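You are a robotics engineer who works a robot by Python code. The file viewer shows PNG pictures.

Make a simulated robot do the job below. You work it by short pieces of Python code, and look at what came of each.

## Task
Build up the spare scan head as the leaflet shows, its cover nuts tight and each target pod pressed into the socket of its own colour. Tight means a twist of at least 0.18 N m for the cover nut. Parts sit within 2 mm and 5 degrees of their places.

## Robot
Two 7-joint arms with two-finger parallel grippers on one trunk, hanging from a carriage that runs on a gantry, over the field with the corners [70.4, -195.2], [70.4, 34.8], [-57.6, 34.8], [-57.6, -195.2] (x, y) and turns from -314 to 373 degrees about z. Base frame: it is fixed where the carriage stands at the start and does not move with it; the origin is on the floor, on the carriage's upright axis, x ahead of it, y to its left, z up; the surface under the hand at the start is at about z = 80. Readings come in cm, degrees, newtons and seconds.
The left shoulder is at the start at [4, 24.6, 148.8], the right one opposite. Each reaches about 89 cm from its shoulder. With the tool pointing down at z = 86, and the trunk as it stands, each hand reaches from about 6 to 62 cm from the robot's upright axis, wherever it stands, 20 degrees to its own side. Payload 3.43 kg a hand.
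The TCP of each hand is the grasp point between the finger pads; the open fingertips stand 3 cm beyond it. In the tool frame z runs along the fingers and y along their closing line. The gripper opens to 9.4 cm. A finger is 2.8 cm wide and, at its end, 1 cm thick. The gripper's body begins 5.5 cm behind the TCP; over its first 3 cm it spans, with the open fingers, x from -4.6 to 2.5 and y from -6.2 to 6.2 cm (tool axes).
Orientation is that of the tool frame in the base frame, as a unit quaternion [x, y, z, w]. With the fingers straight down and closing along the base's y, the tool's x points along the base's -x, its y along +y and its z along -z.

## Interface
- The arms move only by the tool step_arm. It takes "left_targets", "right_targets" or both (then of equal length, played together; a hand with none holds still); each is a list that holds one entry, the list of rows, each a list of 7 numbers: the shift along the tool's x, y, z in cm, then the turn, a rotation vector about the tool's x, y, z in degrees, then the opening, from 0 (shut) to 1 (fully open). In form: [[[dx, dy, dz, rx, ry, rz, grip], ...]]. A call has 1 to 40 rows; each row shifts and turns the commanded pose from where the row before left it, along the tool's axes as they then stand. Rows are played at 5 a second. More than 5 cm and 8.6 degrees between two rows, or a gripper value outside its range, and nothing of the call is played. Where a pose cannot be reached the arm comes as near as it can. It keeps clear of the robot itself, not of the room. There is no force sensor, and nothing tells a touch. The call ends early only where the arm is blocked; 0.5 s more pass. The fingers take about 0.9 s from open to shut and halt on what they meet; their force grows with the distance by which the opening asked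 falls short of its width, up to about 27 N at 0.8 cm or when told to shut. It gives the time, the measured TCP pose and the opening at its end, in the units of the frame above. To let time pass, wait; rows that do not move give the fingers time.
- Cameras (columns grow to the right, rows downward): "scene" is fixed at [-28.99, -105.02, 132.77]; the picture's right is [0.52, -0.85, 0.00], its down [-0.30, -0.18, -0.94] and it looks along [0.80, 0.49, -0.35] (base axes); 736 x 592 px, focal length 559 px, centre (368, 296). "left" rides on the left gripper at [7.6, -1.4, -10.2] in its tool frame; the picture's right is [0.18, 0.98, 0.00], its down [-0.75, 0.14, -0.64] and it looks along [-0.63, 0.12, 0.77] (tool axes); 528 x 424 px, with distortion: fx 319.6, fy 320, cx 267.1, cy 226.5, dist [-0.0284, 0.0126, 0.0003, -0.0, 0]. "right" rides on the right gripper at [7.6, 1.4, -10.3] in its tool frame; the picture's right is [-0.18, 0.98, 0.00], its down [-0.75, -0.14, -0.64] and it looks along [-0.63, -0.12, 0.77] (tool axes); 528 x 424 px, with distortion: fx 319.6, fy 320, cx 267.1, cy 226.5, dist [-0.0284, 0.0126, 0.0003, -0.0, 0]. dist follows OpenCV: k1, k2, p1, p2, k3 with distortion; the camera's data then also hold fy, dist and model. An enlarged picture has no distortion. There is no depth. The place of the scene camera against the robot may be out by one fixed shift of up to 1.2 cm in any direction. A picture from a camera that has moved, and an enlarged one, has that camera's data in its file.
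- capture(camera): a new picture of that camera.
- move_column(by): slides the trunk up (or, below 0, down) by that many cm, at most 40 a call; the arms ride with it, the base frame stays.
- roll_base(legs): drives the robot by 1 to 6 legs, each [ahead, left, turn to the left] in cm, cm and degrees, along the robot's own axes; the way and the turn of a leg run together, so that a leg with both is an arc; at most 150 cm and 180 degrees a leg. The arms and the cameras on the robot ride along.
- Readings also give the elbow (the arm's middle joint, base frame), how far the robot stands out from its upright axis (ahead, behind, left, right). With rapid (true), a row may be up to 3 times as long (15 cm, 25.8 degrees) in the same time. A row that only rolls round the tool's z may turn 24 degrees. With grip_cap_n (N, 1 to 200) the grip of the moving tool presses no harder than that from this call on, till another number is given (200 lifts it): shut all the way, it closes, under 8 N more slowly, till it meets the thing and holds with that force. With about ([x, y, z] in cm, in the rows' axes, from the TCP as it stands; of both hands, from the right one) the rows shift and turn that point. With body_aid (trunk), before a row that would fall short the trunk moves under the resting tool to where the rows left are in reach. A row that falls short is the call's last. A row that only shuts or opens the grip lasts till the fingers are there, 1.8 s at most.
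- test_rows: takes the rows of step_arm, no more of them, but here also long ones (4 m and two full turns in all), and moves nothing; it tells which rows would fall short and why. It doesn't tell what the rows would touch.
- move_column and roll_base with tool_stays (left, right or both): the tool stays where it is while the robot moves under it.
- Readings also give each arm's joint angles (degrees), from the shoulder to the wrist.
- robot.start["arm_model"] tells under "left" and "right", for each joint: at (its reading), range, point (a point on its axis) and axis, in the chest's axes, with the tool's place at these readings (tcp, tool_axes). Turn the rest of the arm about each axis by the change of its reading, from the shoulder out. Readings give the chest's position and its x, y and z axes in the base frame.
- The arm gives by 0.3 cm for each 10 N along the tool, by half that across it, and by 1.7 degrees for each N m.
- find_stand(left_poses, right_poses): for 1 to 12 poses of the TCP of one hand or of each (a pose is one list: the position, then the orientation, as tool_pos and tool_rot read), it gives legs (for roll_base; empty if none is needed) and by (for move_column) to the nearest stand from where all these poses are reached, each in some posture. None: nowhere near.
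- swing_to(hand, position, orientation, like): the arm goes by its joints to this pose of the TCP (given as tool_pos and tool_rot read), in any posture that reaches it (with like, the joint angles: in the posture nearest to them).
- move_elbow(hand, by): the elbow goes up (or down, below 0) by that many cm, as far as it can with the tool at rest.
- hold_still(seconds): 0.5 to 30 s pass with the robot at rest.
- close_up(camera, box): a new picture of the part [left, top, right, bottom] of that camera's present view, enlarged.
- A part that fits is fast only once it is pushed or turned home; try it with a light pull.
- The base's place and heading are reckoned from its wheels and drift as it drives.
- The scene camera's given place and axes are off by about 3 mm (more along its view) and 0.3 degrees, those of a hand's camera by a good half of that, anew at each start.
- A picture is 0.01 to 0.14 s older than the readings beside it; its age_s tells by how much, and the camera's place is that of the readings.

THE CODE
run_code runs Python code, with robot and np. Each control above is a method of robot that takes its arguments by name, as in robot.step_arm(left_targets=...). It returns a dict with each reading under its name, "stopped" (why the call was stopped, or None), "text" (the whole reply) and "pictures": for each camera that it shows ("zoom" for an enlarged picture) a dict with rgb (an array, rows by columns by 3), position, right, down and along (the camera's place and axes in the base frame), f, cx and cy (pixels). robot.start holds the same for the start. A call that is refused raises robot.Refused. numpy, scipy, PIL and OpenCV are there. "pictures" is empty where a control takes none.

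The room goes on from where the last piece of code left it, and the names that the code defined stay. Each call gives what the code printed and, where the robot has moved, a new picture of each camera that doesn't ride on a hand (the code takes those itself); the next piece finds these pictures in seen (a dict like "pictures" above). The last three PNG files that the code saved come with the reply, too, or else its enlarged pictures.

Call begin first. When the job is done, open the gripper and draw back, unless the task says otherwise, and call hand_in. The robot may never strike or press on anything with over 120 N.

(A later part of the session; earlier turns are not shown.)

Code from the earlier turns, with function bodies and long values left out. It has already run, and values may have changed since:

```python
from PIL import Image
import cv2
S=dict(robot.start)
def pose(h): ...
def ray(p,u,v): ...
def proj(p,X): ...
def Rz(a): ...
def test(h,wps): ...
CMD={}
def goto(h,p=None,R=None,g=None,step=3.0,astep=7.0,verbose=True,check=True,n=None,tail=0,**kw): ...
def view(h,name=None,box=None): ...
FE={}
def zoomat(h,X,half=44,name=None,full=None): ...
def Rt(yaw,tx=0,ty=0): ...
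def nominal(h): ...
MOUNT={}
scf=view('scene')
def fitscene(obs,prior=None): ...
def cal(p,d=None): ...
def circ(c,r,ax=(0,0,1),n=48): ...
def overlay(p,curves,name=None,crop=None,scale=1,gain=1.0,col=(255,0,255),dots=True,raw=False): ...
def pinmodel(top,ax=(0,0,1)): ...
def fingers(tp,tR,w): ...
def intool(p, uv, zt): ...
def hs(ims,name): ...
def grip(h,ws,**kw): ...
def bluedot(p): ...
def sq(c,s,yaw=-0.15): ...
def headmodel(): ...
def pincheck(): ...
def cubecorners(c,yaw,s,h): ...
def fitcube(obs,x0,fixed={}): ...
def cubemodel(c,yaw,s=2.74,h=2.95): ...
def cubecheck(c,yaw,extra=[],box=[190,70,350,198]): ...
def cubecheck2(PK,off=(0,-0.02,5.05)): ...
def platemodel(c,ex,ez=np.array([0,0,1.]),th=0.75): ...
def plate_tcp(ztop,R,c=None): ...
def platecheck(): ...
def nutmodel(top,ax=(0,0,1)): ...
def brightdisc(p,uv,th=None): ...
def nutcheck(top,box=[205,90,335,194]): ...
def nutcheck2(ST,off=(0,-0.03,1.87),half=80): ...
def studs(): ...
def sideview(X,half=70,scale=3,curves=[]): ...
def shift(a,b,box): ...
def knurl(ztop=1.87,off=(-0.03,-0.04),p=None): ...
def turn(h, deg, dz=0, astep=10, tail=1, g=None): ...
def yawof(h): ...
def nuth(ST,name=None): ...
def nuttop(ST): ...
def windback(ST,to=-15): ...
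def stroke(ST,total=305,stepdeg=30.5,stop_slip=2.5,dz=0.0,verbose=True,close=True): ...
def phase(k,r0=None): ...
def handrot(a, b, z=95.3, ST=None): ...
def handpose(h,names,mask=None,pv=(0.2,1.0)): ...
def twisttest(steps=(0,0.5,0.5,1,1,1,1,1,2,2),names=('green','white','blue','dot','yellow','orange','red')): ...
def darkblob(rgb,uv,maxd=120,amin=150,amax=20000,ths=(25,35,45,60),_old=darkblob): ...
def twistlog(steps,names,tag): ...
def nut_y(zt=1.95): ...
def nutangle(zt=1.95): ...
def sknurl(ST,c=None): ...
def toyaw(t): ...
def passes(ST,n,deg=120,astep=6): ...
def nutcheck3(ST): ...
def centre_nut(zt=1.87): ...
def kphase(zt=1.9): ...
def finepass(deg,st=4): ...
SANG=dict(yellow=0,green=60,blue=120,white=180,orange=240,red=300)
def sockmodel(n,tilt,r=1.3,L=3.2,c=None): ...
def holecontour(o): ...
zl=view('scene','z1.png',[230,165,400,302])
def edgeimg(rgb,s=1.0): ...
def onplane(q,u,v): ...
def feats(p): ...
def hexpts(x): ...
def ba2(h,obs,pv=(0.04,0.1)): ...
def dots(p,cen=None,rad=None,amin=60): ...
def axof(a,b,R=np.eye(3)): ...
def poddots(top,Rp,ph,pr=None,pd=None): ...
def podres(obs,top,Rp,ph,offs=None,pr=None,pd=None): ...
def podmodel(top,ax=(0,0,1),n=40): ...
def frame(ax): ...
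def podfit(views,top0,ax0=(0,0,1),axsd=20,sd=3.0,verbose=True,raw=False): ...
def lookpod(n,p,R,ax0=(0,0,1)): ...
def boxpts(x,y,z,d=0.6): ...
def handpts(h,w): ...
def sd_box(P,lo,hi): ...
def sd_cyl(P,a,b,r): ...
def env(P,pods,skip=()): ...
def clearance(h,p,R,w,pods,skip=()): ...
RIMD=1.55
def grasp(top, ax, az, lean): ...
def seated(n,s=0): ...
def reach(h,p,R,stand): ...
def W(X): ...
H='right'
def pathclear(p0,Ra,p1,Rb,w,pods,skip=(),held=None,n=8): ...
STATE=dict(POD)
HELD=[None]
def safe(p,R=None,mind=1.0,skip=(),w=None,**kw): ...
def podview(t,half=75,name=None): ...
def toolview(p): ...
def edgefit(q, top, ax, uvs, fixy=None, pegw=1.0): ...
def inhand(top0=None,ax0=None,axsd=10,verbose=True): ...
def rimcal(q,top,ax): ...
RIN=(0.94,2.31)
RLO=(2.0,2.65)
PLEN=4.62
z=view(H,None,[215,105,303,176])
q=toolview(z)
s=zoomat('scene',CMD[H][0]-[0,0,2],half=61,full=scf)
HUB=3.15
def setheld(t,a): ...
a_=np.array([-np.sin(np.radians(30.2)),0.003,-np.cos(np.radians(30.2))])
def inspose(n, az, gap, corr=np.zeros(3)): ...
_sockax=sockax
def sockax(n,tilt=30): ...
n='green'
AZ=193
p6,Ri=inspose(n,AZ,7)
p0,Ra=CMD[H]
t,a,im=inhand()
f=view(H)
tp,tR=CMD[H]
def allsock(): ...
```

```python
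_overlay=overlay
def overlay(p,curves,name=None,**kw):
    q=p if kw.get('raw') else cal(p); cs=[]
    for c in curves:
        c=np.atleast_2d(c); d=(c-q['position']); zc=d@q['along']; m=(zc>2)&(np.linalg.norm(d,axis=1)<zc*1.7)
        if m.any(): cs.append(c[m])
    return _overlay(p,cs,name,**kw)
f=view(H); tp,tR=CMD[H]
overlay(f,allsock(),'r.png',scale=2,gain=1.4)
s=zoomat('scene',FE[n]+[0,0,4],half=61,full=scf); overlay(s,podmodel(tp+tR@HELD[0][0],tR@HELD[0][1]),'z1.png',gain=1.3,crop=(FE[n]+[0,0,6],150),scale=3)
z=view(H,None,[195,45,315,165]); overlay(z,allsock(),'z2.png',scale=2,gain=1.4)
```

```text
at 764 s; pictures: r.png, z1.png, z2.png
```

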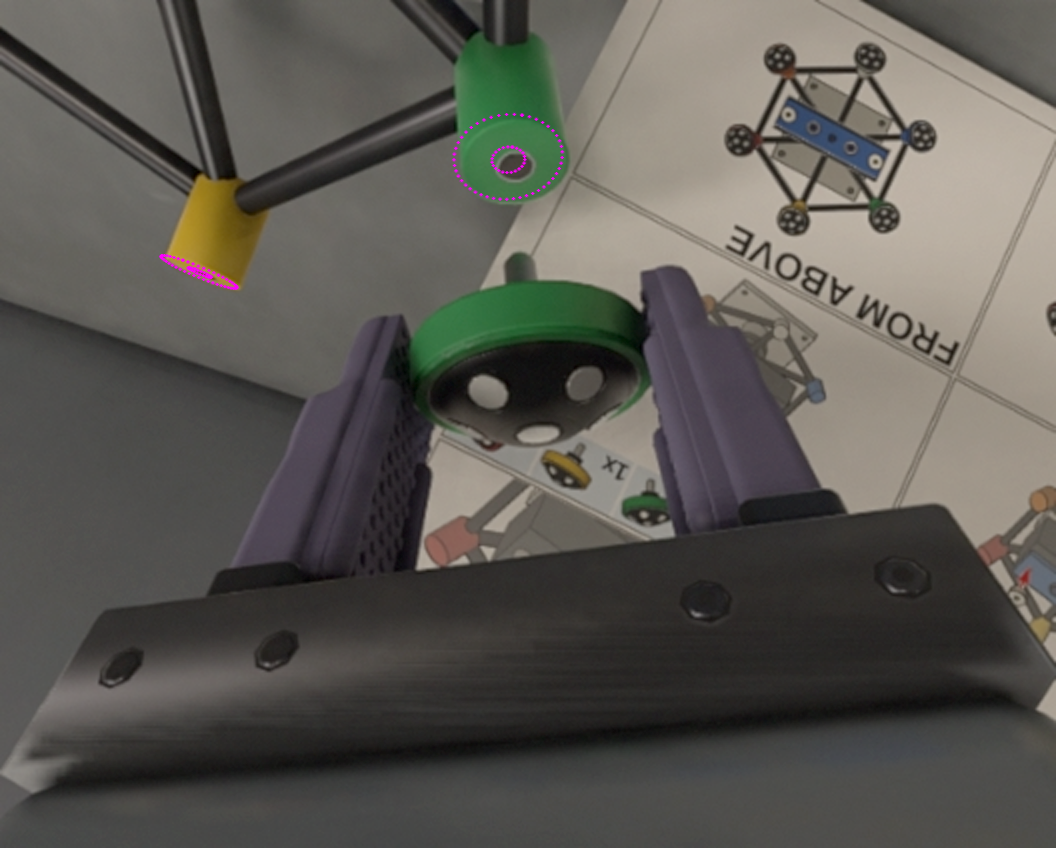

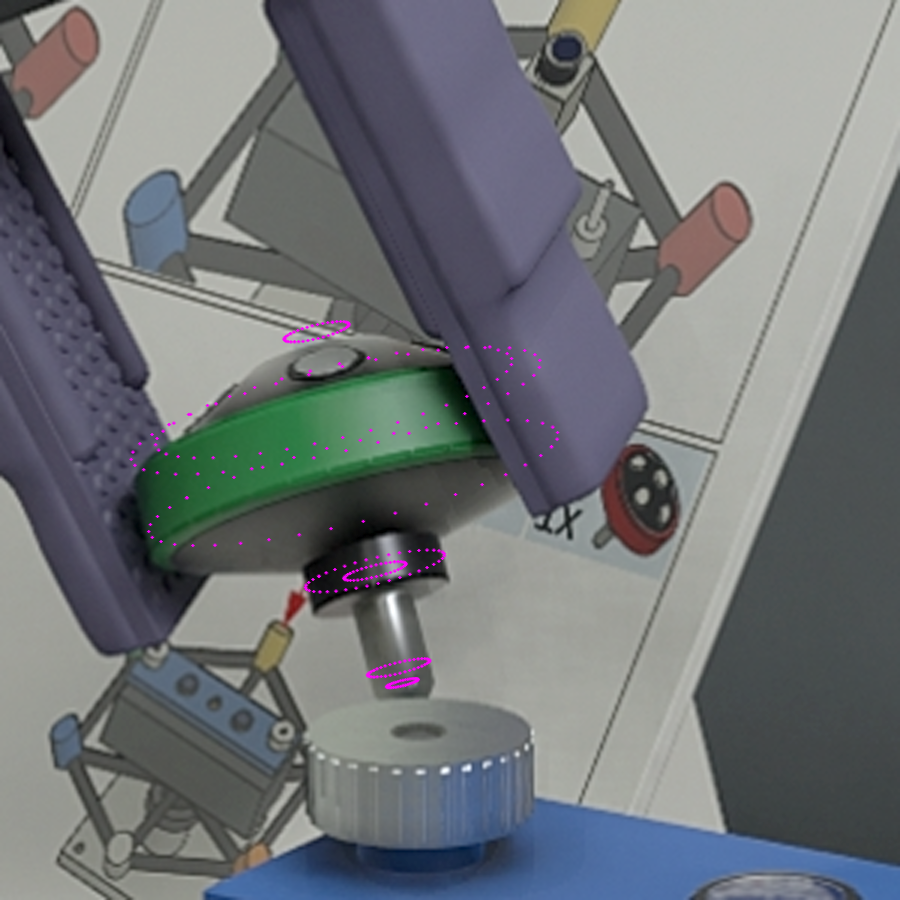

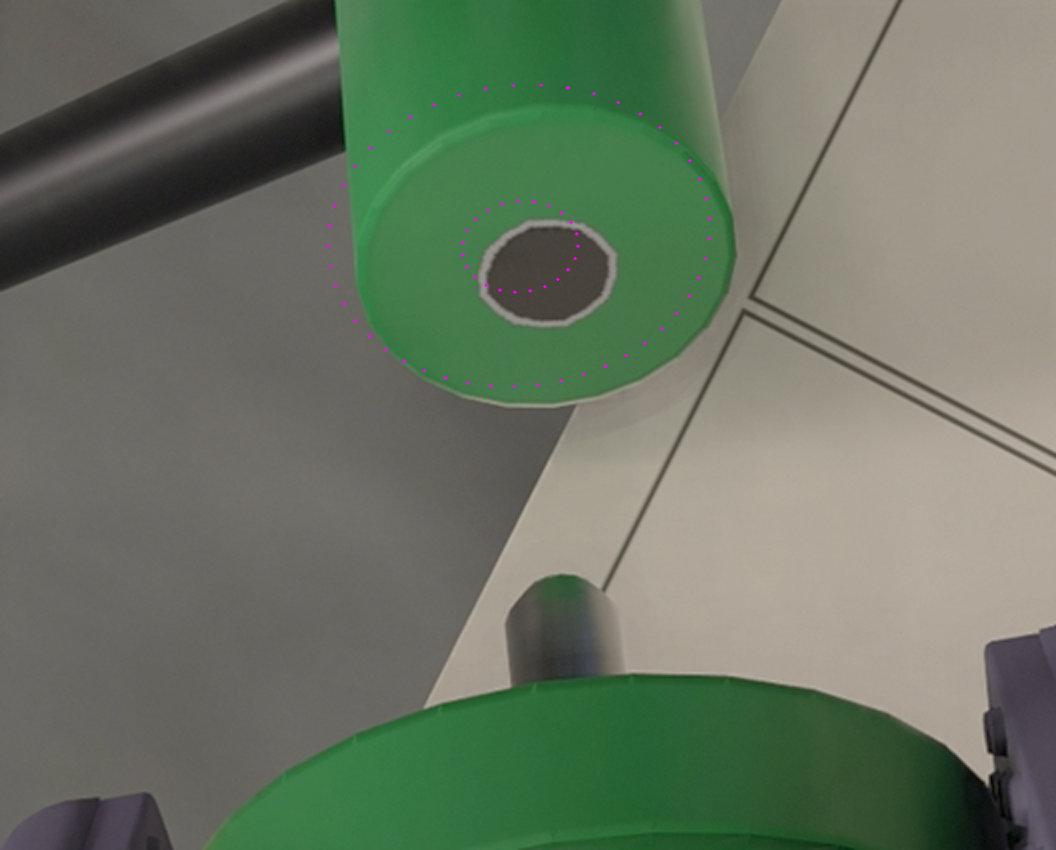

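```python
def podedges(q,t,a):
    v=t-2*a-q['position']; v/=np.linalg.norm(v); s_=np.cross(a,v); s_/=np.linalg.norm(s_); e=np.cross(a,s_); e*=-np.sign(e@v); P=[];N=[]
    up=(v@a)<0
    for th in np.radians(np.arange(-75,76,6)):
        d=np.cos(th)*e+np.sin(th)*s_
        P.append(t-(RIN[0] if up else 0.98)*a+(RIN[1] if up else 2.62)*d); N.append(d*0.5-a*0.5 if up else a)
        P.append(t-(RLO[0] if up else 2.05)*a+(RLO[1] if up else 2.55)*d); N.append(d*0.5-a*0.5 if up else a)
    for sg in(-1,1):
        for dd in np.linspace(1.15,1.85,6): P.append(t-dd*a+sg*2.65*s_); N.append(sg*s_)
        for dd in np.linspace(3.5,4.35,10): P.append(t-dd*a+sg*0.395*s_); N.append(sg*s_)
        for dd in np.linspace(2.8,3.1,4): P.append(t-dd*a+sg*0.9*s_); N.append(sg*s_)
    return np.array(P),np.array(N)
def sceneshift(s,t,a,rng_=14):
    q=cal(s); g=cv2.GaussianBlur(q['rgb'].astype(np.float32),(0,0),0.7); gx=cv2.Sobel(g,cv2.CV_32F,1,0); gy=cv2.Sobel(g,cv2.CV_32F,0,1)
    P,N=podedges(q,t,a); uv=proj(q,P); nn=proj(q,P+0.01*N)-uv; nn/=np.linalg.norm(nn,axis=1)[:,None]; best=(0,)
    for du in np.arange(-rng_,rng_,0.25):
        dv=np.arange(-rng_,rng_,0.25); U=(uv[None]+np.c_[np.full(len(dv),du),dv][:,None]).astype(np.float32)
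        e=cv2.remap(gx,U[...,0],U[...,1],cv2.INTER_LINEAR)*nn[None,:,:1]+cv2.remap(gy,U[...,0],U[...,1],cv2.INTER_LINEAR)*nn[None,:,1:]
        sc_=np.sqrt(np.minimum(np.linalg.norm(e,axis=2),150)).mean(1); i=sc_.argmax()
        if sc_[i]>best[0]: best=(sc_[i],du,dv[i])
    k=((t-q['position'])@q['along'])/q['f']; return best[1]*k,best[2]*k,best[1]*k*q['right']+best[2]*k*q['down']
def sockfit(q,c0,ax):
    # hole centre in the picture and range from the socket's width
    E=edgeimg(q['rgb'],1.0); v=c0-q['position']; v/=np.linalg.norm(v); s_=np.cross(ax,v); s_/=np.linalg.norm(s_); e=np.cross(ax,s_); best=(0,)
    th=np.linspace(0,2*np.pi,48,endpoint=False); D=np.outer(np.cos(th),e)+np.outer(np.sin(th),s_)
    uv0=proj(q,np.vstack([c0+0.435*D,c0+0.505*D])); cu=proj(q,c0)[0]; Es=np.sqrt(E)
    for rg,st in((50,1.5),(2,0.2)):
        b=(0,0) if len(best)==1 else best[1:]
        for du in np.arange(-rg,rg,st)+b[0]:
            dv=np.arange(-rg,rg,st)+b[1]; U=(uv0[None]+np.c_[np.full(len(dv),du),dv][:,None]).astype(np.float32)
            sc_=cv2.remap(Es,U[...,0],U[...,1],cv2.INTER_LINEAR).mean(1); i=sc_.argmax()
            if sc_[i]>best[0]: best=(sc_[i],du,dv[i])
    uv=cu+best[1:]; o,d=ray(q,*uv); c=o+d*np.linalg.norm(c0-o); wd=[]
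    for sg in(-1,1):
        offs=np.linspace(1.2,1.55,141); pk=[]
        for dd in np.linspace(0.25,1.3,12):
            U=proj(q,c-dd*ax+np.outer(offs,sg*s_)).astype(np.float32); pk.append(offs[cv2.remap(E,U[None,:,0],U[None,:,1],cv2.INTER_CUBIC)[0].argmax()])
        wd.append(np.median(pk))
    return uv,c,wd,best[0]
def align(n,use_scene=True,show=True,sbias=(-0.04,-0.05)):
    tp,tR=CMD[H]; t,a=HELD[0]; ax=sockax(n)
    tip=tp+tR@(t-PLEN*a); full=view(H); z=zoomat(H,(FE[n]+tip)/2,half=52,full=full); q=cal(z)
    uv,c,wd,sc_=sockfit(q,FE[n],ax); v=c-q['position']; rng_=np.linalg.norm(v); v/=rng_
    A=[];b=[]; u1=np.cross(v,ax); u1/=np.linalg.norm(u1); u2=np.cross(v,u1)
    for u in(u1,u2): A.append(u/0.015); b.append((FE[n]-c)@u/0.015)
    dr=rng_*(1.385/np.mean(wd)-1); A.append(v/0.12); b.append(-dr/0.12)
    rd=pose(H)[0]-tp; A.append(v/0.12); b.append(rd@v/0.12)
    txt=f'hole score {sc_:.1f} widths {np.round(wd,3)} range err {dr:.2f} reading {rd}'
    s=zoomat('scene',tip,half=61,full=scf); qs=cal(s); sh=np.zeros(3)
    if use_scene:
        du,dv,sh=sceneshift(s,tp+tR@t,tR@a); txt+=f' scene du {du:.2f} dv {dv:.2f}'
        A+=[qs['right']/0.06,qs['down']/0.06]; b+=[(du-sbias[0])/0.06,(dv-sbias[1])/0.06]
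    A=np.array(A); b=np.array(b); d=np.linalg.lstsq(A,b,rcond=None)[0]
    rel=tip+d-FE[n]; gap=rel@ax; lat=rel-gap*ax
    print(txt); print('hand offset',d,'res',(A@d-b).round(1),'gap',round(gap,2),'lateral',lat,round(np.linalg.norm(lat),3))
    if show:
        qq=cal(z,np.r_[d,0,0,0]); axis=[np.array([tip+d-k*ax for k in np.arange(0,gap+0.01,0.1)])] if gap>0.1 else []
        hs([overlay(qq,sockmodel(n,30,r=1.385)[:2]+podmodel(tp+d+tR@t,tR@a)[3:]+axis,None,scale=1.5,gain=1.4,raw=True),
            overlay(s,podmodel(tp+sh+tR@t,tR@a)+sockmodel(n,30,r=1.385)[:2],None,crop=(tip+1.2*ax,106),scale=3,gain=1.4)],'s.png')
    return d,gap,lat
d,gap,lat=align(n)
```

```text
hole score 14.5 widths [1.392 1.35 ] range err 0.18 reading [-0.074 -0.062 -0.12 ] scene du 0.05 dv 0.29
hand offset [-0.111 -0.249 -0.096] res [-0.4  0.5  2.3  0.2  1.1 -2.8] gap 2.78 lateral [-0.056 -0.154  0.093] 0.189
at 764 s; pictures: s.png
```

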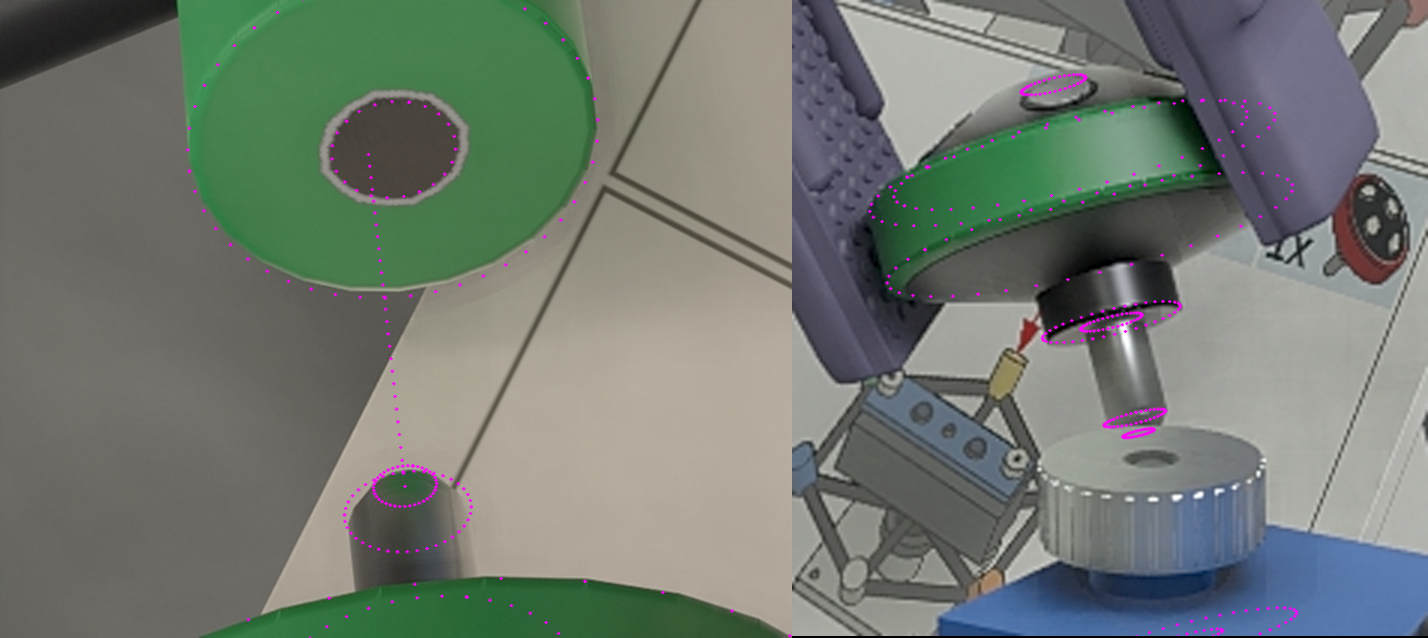

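```python
def lookpose(h,cam,target,off=28):
    # tool pose with the camera at cam, under the tool, and the target off degrees from the tool axis
    d=np.array(target)-np.array(cam); d/=np.linalg.norm(d); hz=np.array([d[0],d[1],0]); hz/=np.linalg.norm(hz)
    el=np.degrees(np.arctan2(d@hz,-d[2]))-off; e=np.radians(el); z=np.sin(e)*hz-np.cos(e)*np.array([0,0,1.]); x=-np.cos(e)*hz-np.sin(e)*np.array([0,0,1.])
    R=np.c_[x,np.cross(z,x),z]; return np.array(cam)-R@MOUNT[h][0],R
st=(30.4,-35.5,0,S['chest position'][2])
for cam in([57,-11,99],[60,-9,99],[63,-8,99],[63,-8,102]):
    p,R=lookpose('left',cam,FE['green']+[0,0,1],off=30); m,q=reach('left',p,R,st); print(cam,p,round(m),q.round(),clearance('left',p,R,9.4,STATE))
```

```text
[57, -11, 99] [ 64.48  -21.65   97.832] 43 [ -5.  45. -42. 101. -24.  -9.  22.] (10.19, 'finger', 'leaflet')
[60, -9, 99] [ 66.232 -20.429  97.871] 47 [  0.  45. -40.  97. -33.  -4.  19.] (8.84, 'finger', 'leaflet')
[63, -8, 99] [ 68.067 -19.991  97.865] 51 [ 27.  53. -77.  93. -20.   6.  31.] (7.24, 'finger', 'leaflet')
[63, -8, 102] [ 68.022 -19.846  99.72 ] 45 [ 30.  55. -77.  99. -24.  -1.  35.] (8.33, 'finger', 'leaflet')
at 764 s; pictures: none, as the robot has not moved
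```

```python
from scipy.spatial import cKDTree
def handhand(pl,Rl_,pr,Rr,wl=9.4,wr=5.3):
    A=np.vstack(list(handpts('left',wl).values()))@Rl_.T+pl; B=np.vstack(list(handpts('right',wr).values()))@Rr.T+pr
    return round(float(cKDTree(A).query(B)[0].min()),1)
pL,RLk=lookpose('left',[62,-5,100],FE['green']+[0,0,1],off=30); print(pL,handhand(pL,RLk,*CMD[H]))
goto('left',pL+[-3,8,5],RLk,astep=7)
goto('left',pL,RLk,step=2,tail=2)
fl=view('left','l.png'); tp,tR=CMD[H]; tip=tp+tR@(HELD[0][0]-PLEN*HELD[0][1])
zl_=zoomat('left',(tip+FE[n])/2,half=50,full=fl)
overlay(zl_,sockmodel(n,30,r=1.385)+podmodel(tp+d+tR@HELD[0][0],tR@HELD[0][1]),'z1.png',scale=2,gain=1.4)
```

```text
[ 67.09  -16.968  98.737] 9.0
left cmd [ 64.09   -8.968 103.737] err [-0.01   0.018 -0.097] [ 0.13  0.05 -0.08] w 9.39 t 765.6 q [  60.   72. -118.  106.   -4.   15.   40.]
left cmd [ 67.09  -16.968  98.737] err [-0.06   0.058  0.013] [ 0.15 -0.09 -0.01] w 9.39 t 767.1 q [  54.   56. -117.   97.    1.    8.   45.]
at 767 s; pictures: scene, l.png, z1.png
```

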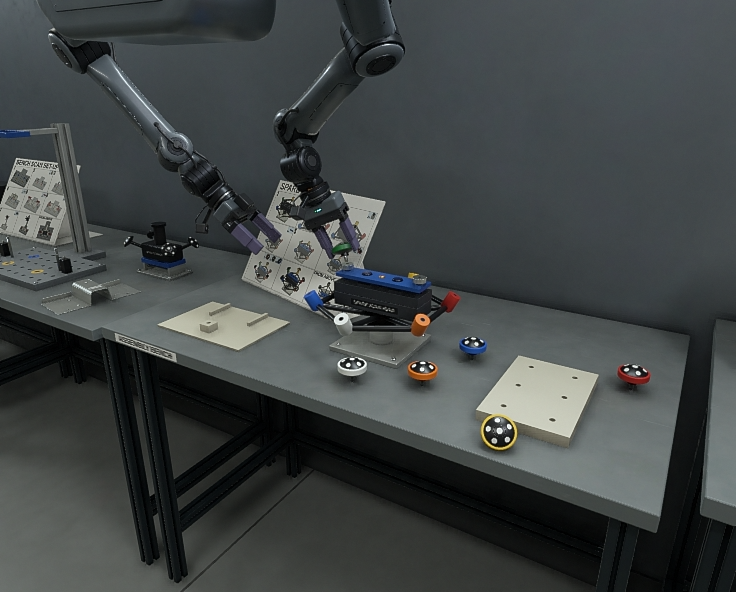

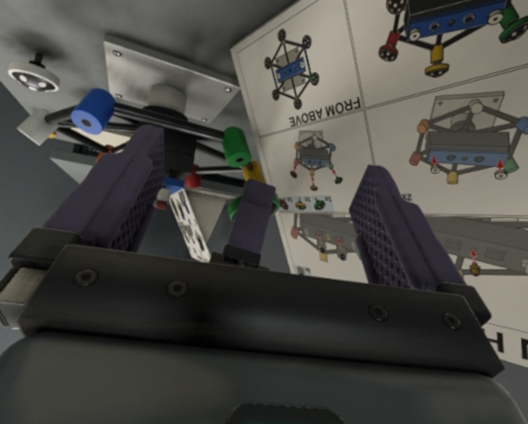

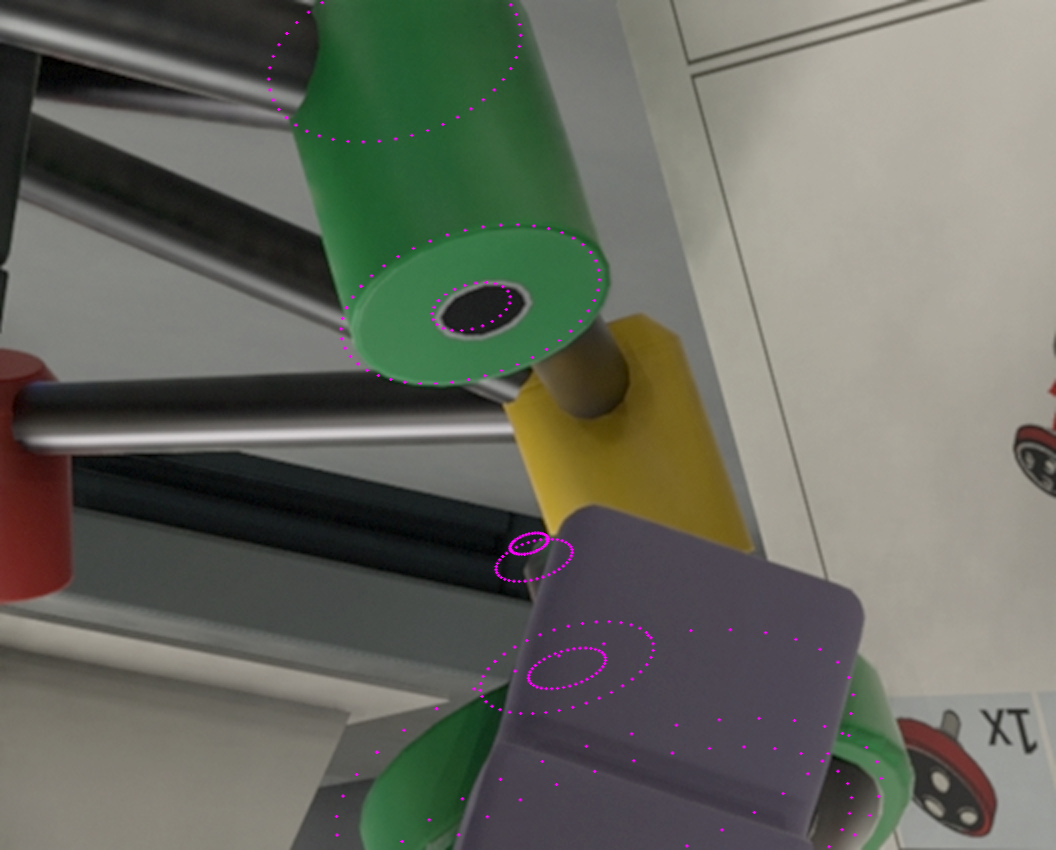

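```python
ql=cal(zl_); uv,c,wd,sc_=sockfit(ql,FE[n],sockax(n)); dl=FE[n]-c; print('left camera offset',dl,wd)
ql=cal(zl_,np.r_[dl,0,0,0])
du,dv,sh=sceneshift(zoomat('scene',tip,half=61,full=scf),tp+tR@HELD[0][0],tR@HELD[0][1])
zr=zoomat(H,(FE[n]+tip)/2,half=52); q=cal(zr); uv,c,wd,sc_=sockfit(q,FE[n],sockax(n)); v=c-q['position']; v/=np.linalg.norm(v)
d0=FE[n]-c; qs=cal(scf)
lam=((dv+0.05)-d0@qs['down'])/(v@qs['down']); d2=d0+lam*v; print('hole+scene solution',d2,'scene du check',d2@qs['right'],du+0.04)
z2=zoomat('left',tip+1.5*sockax(n),half=50,full=fl); q2=cal(z2,np.r_[dl,0,0,0])
s=zoomat('scene',tip,half=61,full=scf)
hs([overlay(q2,podmodel(tp+d2+tR@HELD[0][0],tR@HELD[0][1])+fingers(tp+d2,tR,5.21)[1:],None,scale=1.5,gain=1.4,raw=True,dots=False),overlay(s,podmodel(tp+d2+tR@HELD[0][0],tR@HELD[0][1])[4:]+fingers(tp+d2,tR,5.21),None,crop=(tip+2*sockax(n),120),scale=2.65,gain=1.4,dots=False)],'s.png')
```

```text
left camera offset [-0.124 -0.034 -0.018] [np.float64(1.405), np.float64(1.3725)]
hole+scene solution [ 0.021 -0.288 -0.268] scene du check 0.2561960934212604 0.05910041823568694
at 767 s; pictures: s.png
```

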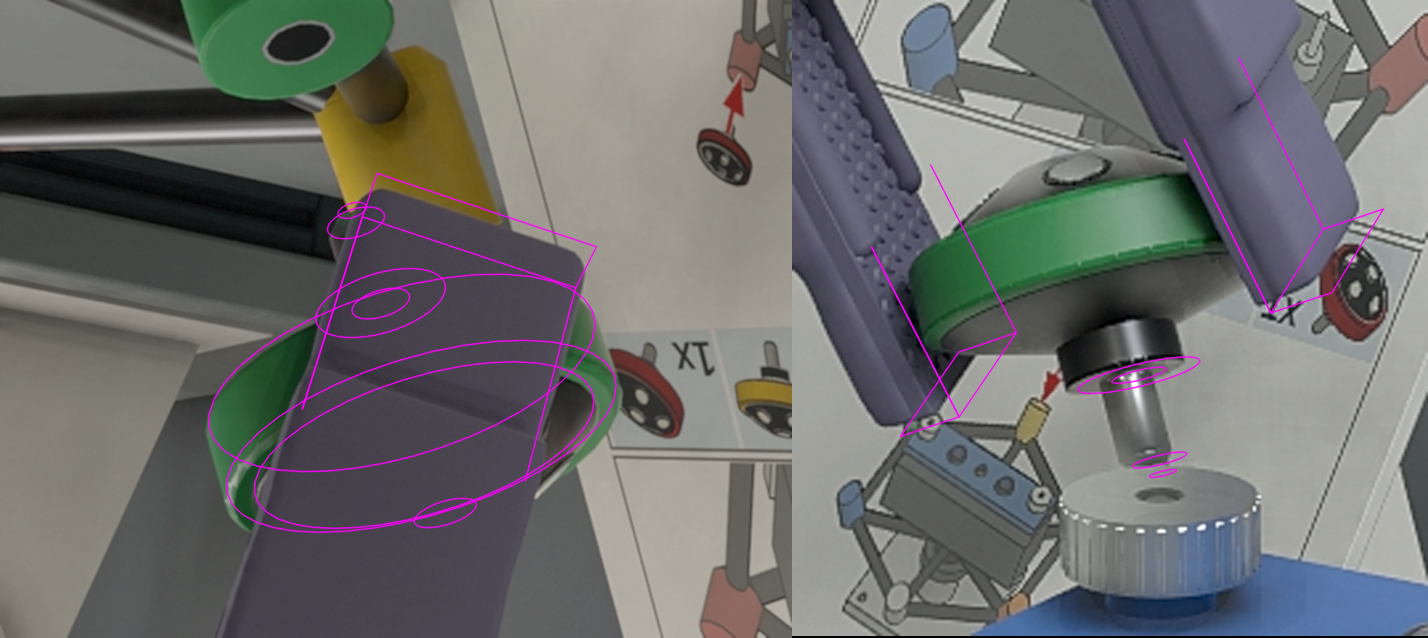

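```python
t,a=HELD[0]; vt=t-2*a-MOUNT[H][0]; vt/=np.linalg.norm(vt); setheld(t+0.18*vt,a); print('rim',HELD[0][0]-RIMD*a)
CORR=-(d2-0.18*(tR@vt)); print(CORR)
def sidecheck(n,zr_show=True):
    tp,tR=CMD[H]; t,a=HELD[0]; ax=sockax(n); tip=tp+tR@(t-PLEN*a)
    zr=zoomat(H,(FE[n]+tip)/2,half=44); q=cal(zr); uv,c,wd,sc_=sockfit(q,FE[n]+CORR,ax); d_=FE[n]-c
    axis=[np.array([tip+d_-k*ax for k in np.arange(0,(tip+d_-FE[n])@ax+0.01,0.1)]+[tip+d_])]
    i1=overlay(cal(zr,np.r_[d_,0,0,0]),sockmodel(n,30,r=1.385)[:2]+podmodel(tp+d_+tR@t,tR@a)[5:]+axis,None,scale=1.5,gain=1.4,raw=True)
    rel=tip+d_-FE[n]; print('right cam: gap',round(rel@ax,2),'lateral',rel-(rel@ax)*ax,'widths',np.round(wd,3))
    zl=zoomat('left',(tip+FE[n])/2,half=44); ql=cal(zl); uv,c,wd,sc_=sockfit(ql,FE[n]-dl,ax); ql=cal(zl,np.r_[FE[n]-c,0,0,0])
    i2=overlay(ql,[circ(FE[n]+k*ax,0.4,ax,30) for k in(0,)]+[FE[n]+np.outer(np.arange(0,2.5,0.05),ax)+sg*0.395*np.cross(ax,FE[n]-ql['position'])/np.linalg.norm(np.cross(ax,FE[n]-ql['position'])) for sg in(-1,1)]+podmodel(tp+d_+tR@t,tR@a)[2:4],None,scale=1.5,gain=1.6,raw=True)
    hs([i1,i2],'s.png')
safe(inspose(n,AZ,0.8,CORR)[0],Ri,step=0.6,tail=2,mind=0.3,skip=('sock_green',))
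sidecheck(n)
```

```text
rim [-0.111  0.007  2.095]
[0.108 0.247 0.15 ]
right cmd [ 72.734 -35.803  96.953] err [-0.054  0.013  0.027] [-0.04  0.08  0.17] w 5.2 t 768.3 q [  63.  -12. -119.   58.  -73.  -31.  154.]
   clearance (1.11, 'held', 'leaflet')
right cam: gap 0.9 lateral [ 0.08   0.002 -0.024] widths [1.375 1.37 ]
at 768 s; pictures: scene, s.png
```

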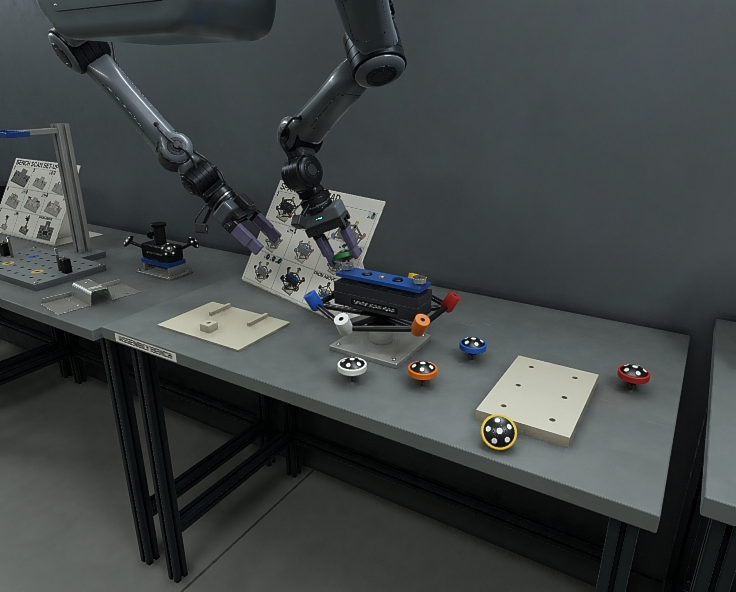

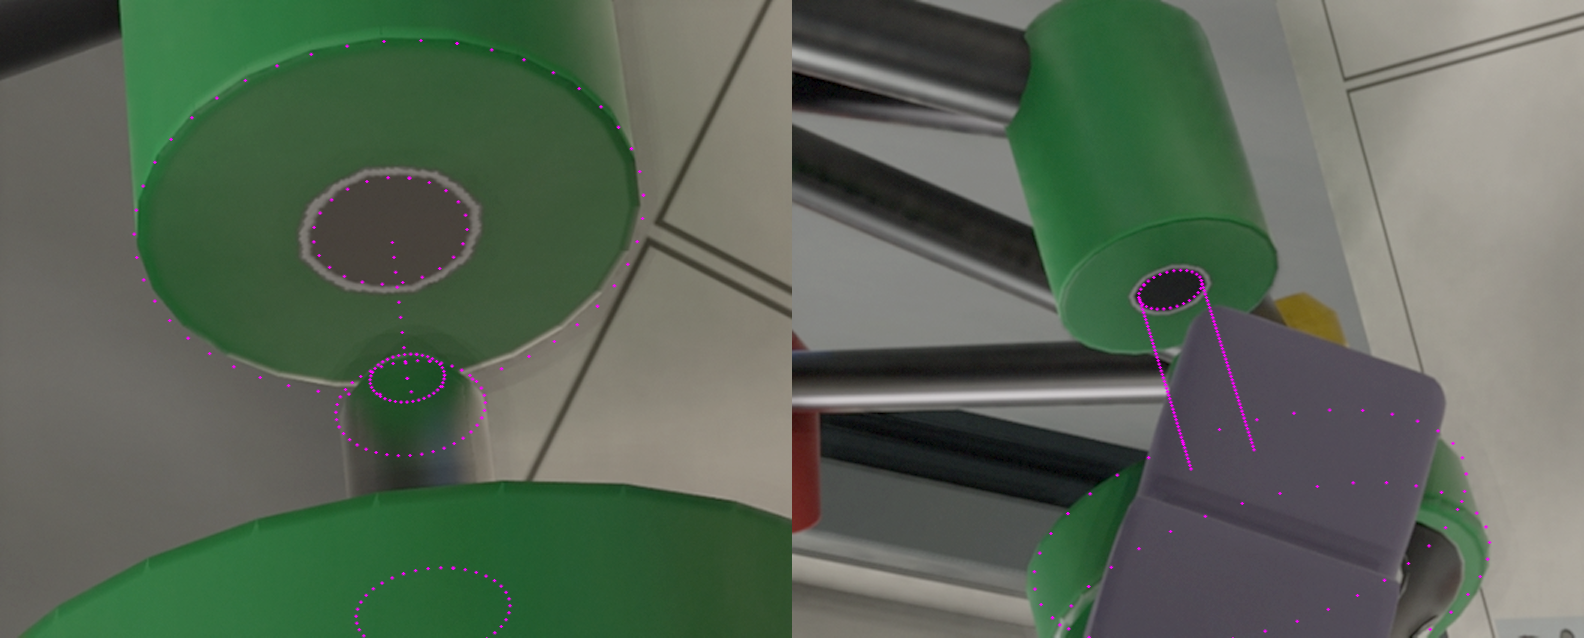

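```python
CORR=CORR+np.array([-0.04,-0.02,0.02])
def push(n,gap,step=0.15,tail=2):
    goto(H,inspose(n,AZ,gap,CORR)[0],step=step,tail=tail,verbose=False); e=pose(H)[0]-CMD[H][0]+CORR; ax=sockax(n)
    print('gap cmd',gap,'lag by reading',round(e@ax,2),'side',(e-(e@ax)*ax).round(2),'w',S[H+'_gripper_width'])
def leftview(n,half=44,scale=1.2):
    ax=sockax(n); zl=zoomat('left',FE[n]+1.0*ax,half=half); ql=cal(zl,np.r_[dl,0,0,0])
    return overlay(ql,sockmodel(n,30,r=1.385)[:1]+podmodel(FE[n]+(HUB-0.04)*ax,ax)[2:5],None,scale=scale,gain=1.6,raw=True)
push(n,0.1); push(n,-0.6)
t,a,im=inhand()
hs([im,leftview(n,scale=1.5)],'s.png')
```

```text
gap cmd 0.1 lag by reading 0.23 side [ 0.04  0.15 -0.09] w 5.2
gap cmd -0.6 lag by reading 0.26 side [-0.08  0.21 -0.08] w 5.2
dots [2] cost 0.1 rim [-0.055  0.081  1.936] tip [1.367 0.16  4.724] lean 27.03 side -1.45
edges 0.015 -0.005 0.028 rim [-0.054  0.02   1.985] tip [ 1.508 -0.003  4.697] lean 29.93 side 0.42
at 771 s; pictures: scene, s.png
```

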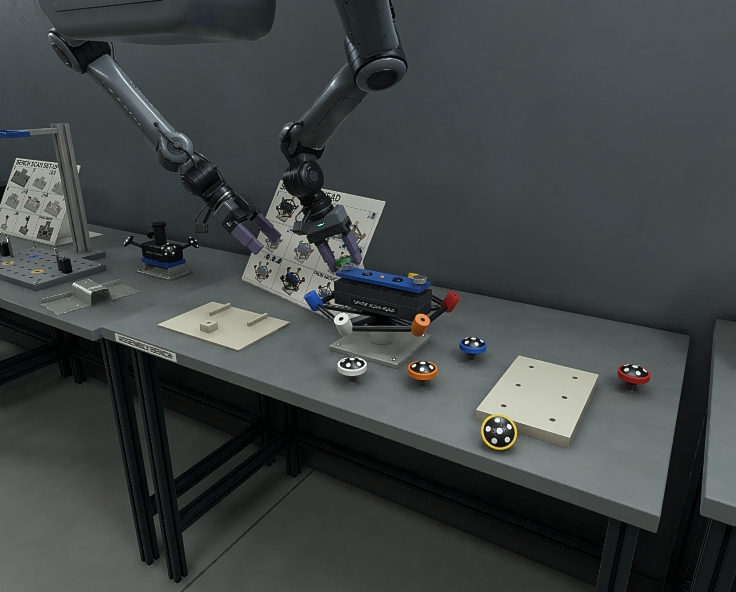

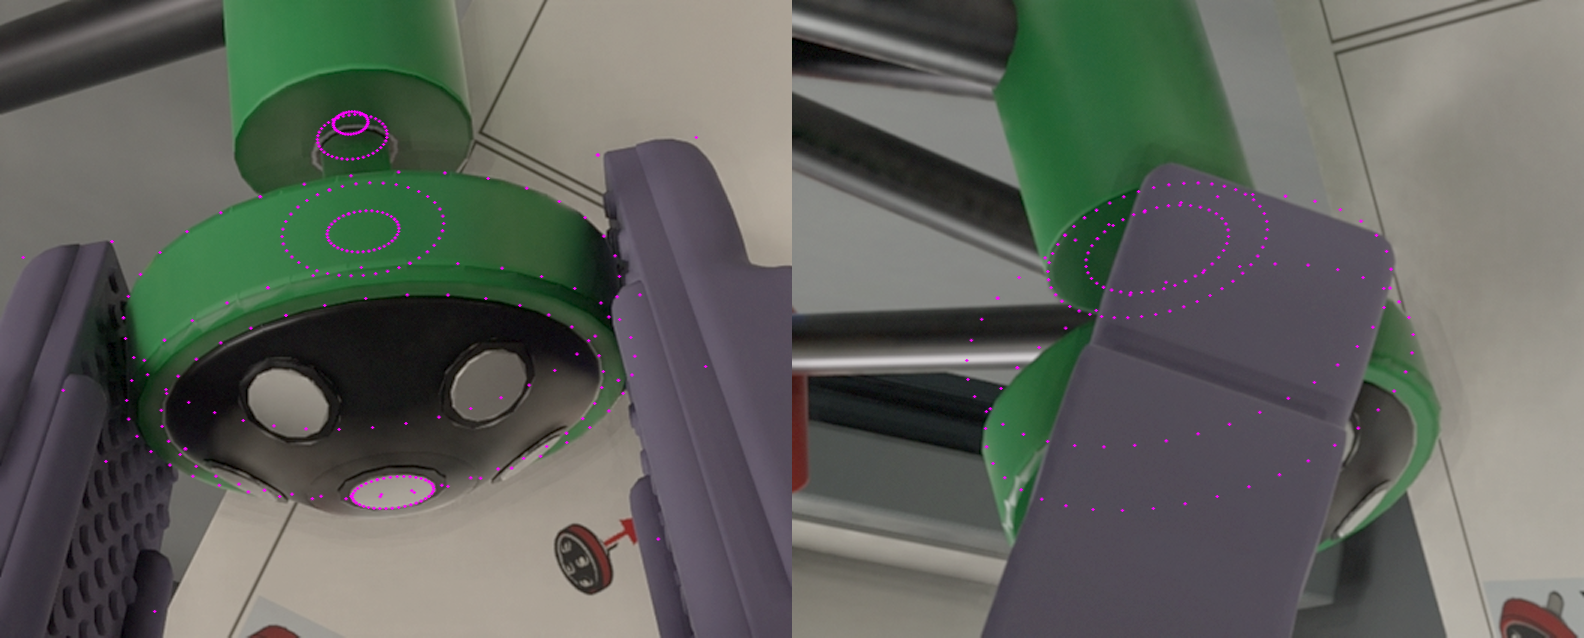

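```python
ax=sockax(n); zl0=zoomat('left',FE[n]+1.0*ax,half=44,full=fl); ql0=cal(zl0,np.r_[dl,0,0,0])
pa=(proj(ql0,FE[n]+1.5*ax)-proj(ql0,FE[n]+2.5*ax))[0]; print(pa)
boxP=(int((1352-792)/1.5),int(385/1.5),int((1445-792)/1.5),int(480/1.5))
boxF=(int((1150-792)/1.5),int(320/1.5),int((1330-792)/1.5),int(440/1.5))
for g in(-1.1,-1.5,-1.8,-2.05,-2.3):
    push(n,g); z=zoomat('left',FE[n]+1.0*ax,half=44,full=fl)
    dP,mP=shift(zl0['rgb'],z['rgb'],boxP); dF,mF=shift(zl0['rgb'],z['rgb'],boxF)
    aP=dP@pa/(pa@pa); aF=dF@pa/(pa@pa); print('   pod advance',round(aP,2),'finger advance',round(aF,2),'cmd advance',round(-0.6-g,2),round(mP,2),round(mF,2))
    if -0.6-g-aP>0.6: break
t,a,im=inhand()
hs([im,leftview(n,scale=1.5)],'s.png')
```

```text
[-14.403 -46.876]
gap cmd -1.1 lag by reading 0.35 side [ 0.02  0.13 -0.07] w 5.2
   pod advance 0.43 finger advance 0.46 cmd advance 0.5 0.98 0.96
gap cmd -1.5 lag by reading 0.6 side [-0.05  0.16 -0.06] w 5.2
   pod advance 0.67 finger advance 0.76 cmd advance 0.9 0.97 0.96
gap cmd -1.8 lag by reading 0.47 side [-0.    0.09 -0.05] w 5.2
   pod advance 0.99 finger advance 1.2 cmd advance 1.2 0.95 0.95
right cmd [ 71.983 -37.058  94.505] err [0.117 0.258 0.285] [-0.03 -0.03  0.19] w 5.2 t 775.7 q [  59.  -10. -116.   56.  -72.  -36.  150.]
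gap cmd -2.05 lag by reading 0.65 side [ 0.02  0.2  -0.11] w 5.2
   pod advance 1.12 finger advance 1.28 cmd advance 1.45 0.95 0.94
right cmd [ 71.92  -37.166  94.289] err [0.19  0.366 0.491] [-0.   -0.17  0.1 ] w 5.2 t 776.6 q [  59.  -10. -116.   56.  -72.  -36.  150.]
gap cmd -2.3 lag by reading 0.89 side [ 0.03  0.21 -0.11] w 5.2
   pod advance 1.15 finger advance 1.46 cmd advance 1.7 0.95 0.94
dots [1] cost 0.0 rim [0.012 0.001 1.925] tip [1.545 0.017 4.654] lean 29.34 side -0.29
edges 0.015 -0.006 0.026 rim [-0.023  0.011  1.847] tip [ 1.511 -0.045  4.575] lean 29.37 side 1.02
at 777 s; pictures: scene, s.png
```

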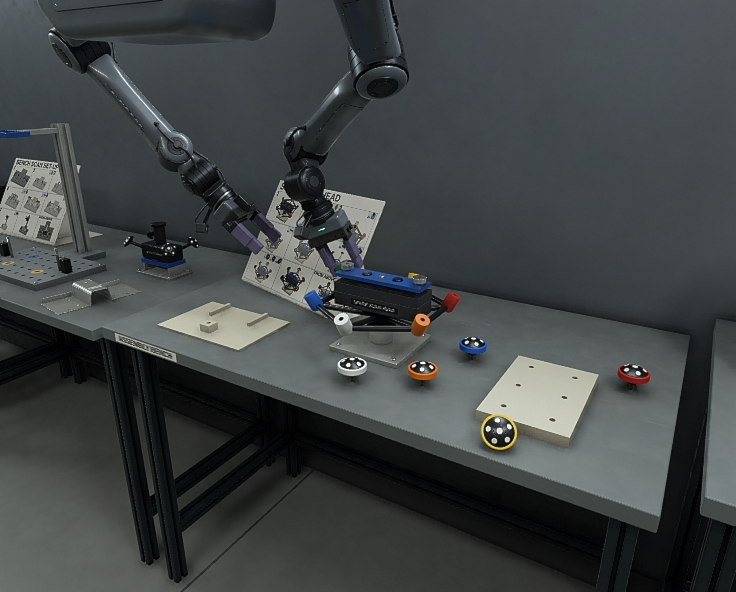

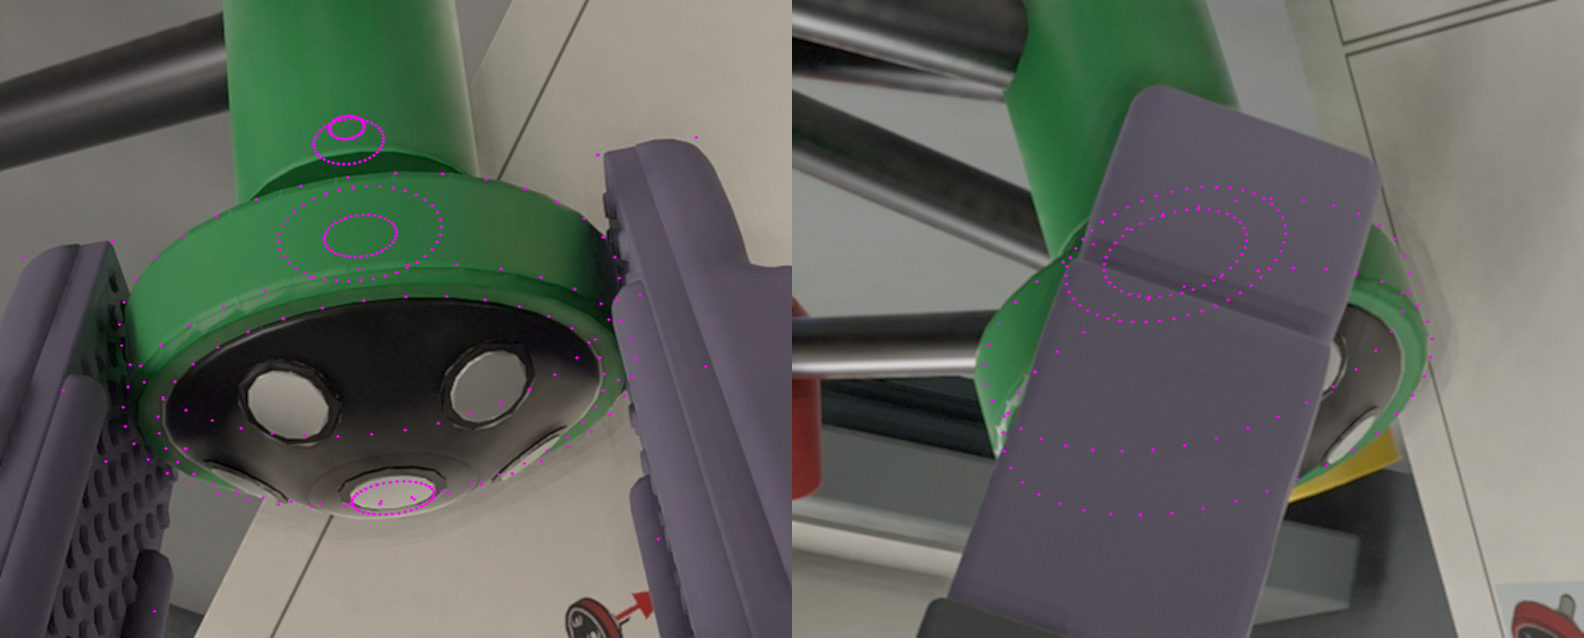

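```python
push(n,-1.75,step=0.3,tail=1)
grip(H,[6.0,6.9,6.9]); HELD[0]=None
tp,tR=CMD[H]
STATE[n]=(FE[n]+HUB*ax,ax)
goto(H,tp-7*tR[:,2],step=1.0,verbose=False)
goto(H,tp-7*tR[:,2]+[-6,-4,6],step=2,verbose=False)
pL2,RL2=lookpose('left',[55,-14,97],FE['green']+[0,0,0.5],off=28); print(clearance('left',pL2,RL2,9.4,STATE),handhand(pL2,RL2,*CMD[H],wr=7))
goto('left',pL2,RL2,step=2,tail=2)
zl=zoomat('left',FE[n]+1.0*ax,half=44)
overlay(zl,[],'z1.png',scale=2,gain=1.6)
```

```text
gap cmd -1.75 lag by reading 0.34 side [ 0.05  0.2  -0.11] w 5.2
width 6.95 t 778.9
Traceback (most recent call last):
  File "code123", line 7, in <module>
    goto(H,tp-7*tR[:,2]+[-6,-4,6],step=2,verbose=False)
    ~~~~^^^^^^^^^^^^^^^^^^^^^^^^^^^^^^^^^^^^^^^^^^^^^^^
  File "code18", line 21, in goto
    if 'every row is in reach' not in t: raise Short(t)
                                         ^^^^^^^^^^^^^^
Short: right hand would fall short: row 2, 3, 4, 5 (row 2: joint 5, 7 at its end (1 is at the shoulder); short by 0.4 cm and 0.0 degrees; another posture of the arm reaches the last pose; with body_aid the robot looks for a place from which the rows are in reach)
at 781 s; pictures: scene
```

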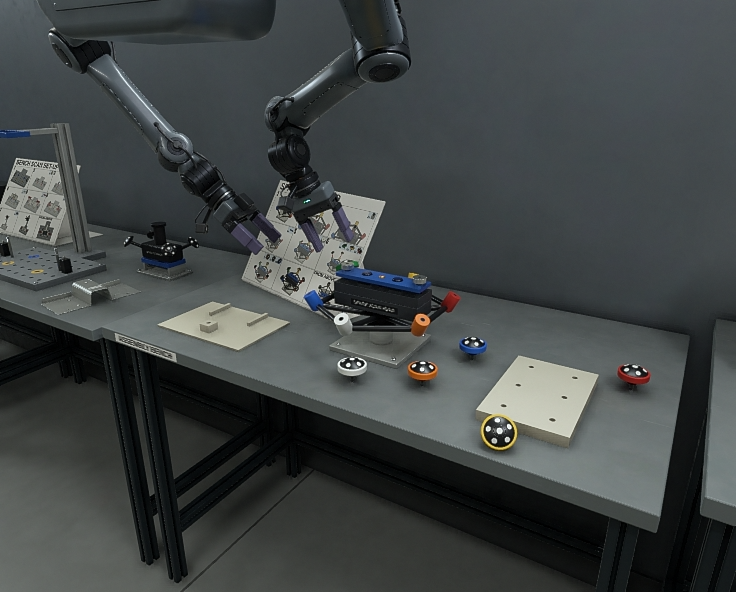

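```python
print(S['right_joint angles'])
safe([66,-42,108],Rt(50),step=2,astep=6)
safe([58,-62,110],Rt(90),step=3)
pL2,RL2=lookpose('left',[52,-18,95],FE['green']+[0,0,0.5],off=28); print(pL2,clearance('left',pL2,RL2,9.4,STATE),handhand(pL2,RL2,*CMD[H],wr=7),reach('left',pL2,RL2,st))
```

```text
[63.6, -10.1, -111.8, 67.0, -83.8, -35.6, 161.5]
right cmd [ 66. -42. 108.] err [ 0.21  0.02 -0.09] [-0.05  0.1   0.31] w 6.95 t 783.2 q [  80.   18. -114.  105.  -66.  -17.  126.]
   clearance (4.13, 'finger', 'head')
right cmd [ 58. -62. 110.] err [-0.01  0.01 -0.02] [0.24 0.08 0.16] w 6.95 t 785.2 q [  84.   58. -123.  130.  -60.  -26.   66.]
   clearance (8.1, 'finger', 'head')
[ 62.109 -26.258  95.593] (6.06, 'finger', 'sock_blue') 30.5 (np.float64(46.33096664010253), array([ 21.312,  45.243, -98.257,  97.669,  29.068, -12.311,  39.552]))
at 785 s; pictures: scene
```

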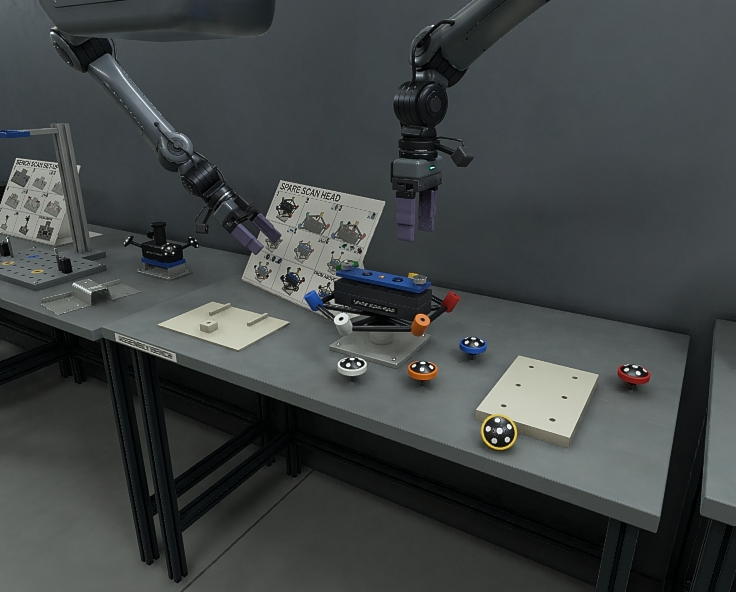

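```python
goto('left',pL2,RL2,step=2,tail=2)
zl=zoomat('left',FE[n]+1.0*ax,half=50)
Image.fromarray(overlay(zl,[],None,scale=2,gain=1.7)[::-1,::-1]).save('z1.png')
```

```text
left cmd [ 62.109 -26.258  95.593] err [-0.039 -0.032 -0.093] [0.13 0.22 0.07] w 9.39 t 787.4 q [  30.   43. -111.   96.   36.  -15.   45.]
at 787 s; pictures: scene, z1.png
```

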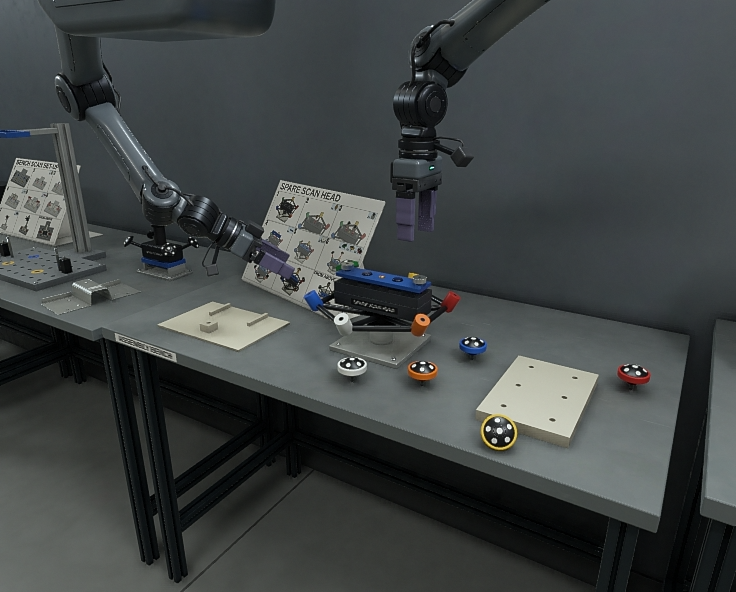

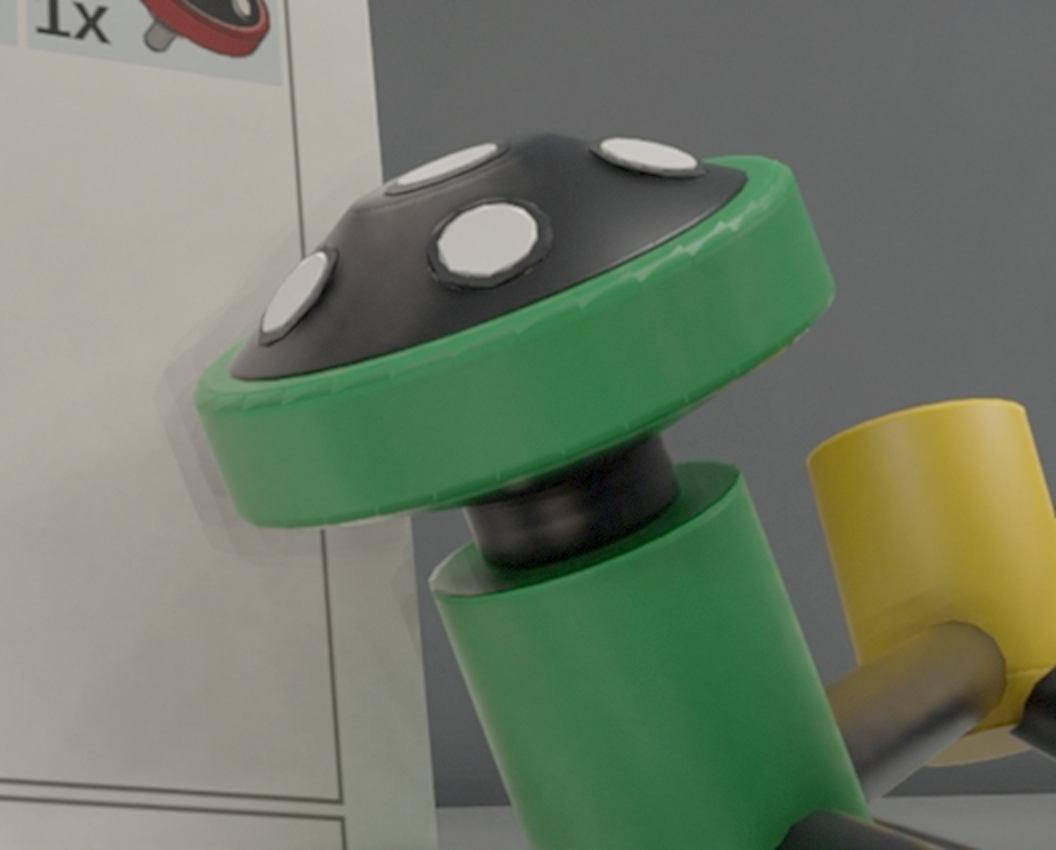

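```python
import inspect
v=view('scene','a.png')
```

```text
at 787 s; pictures: a.png
```

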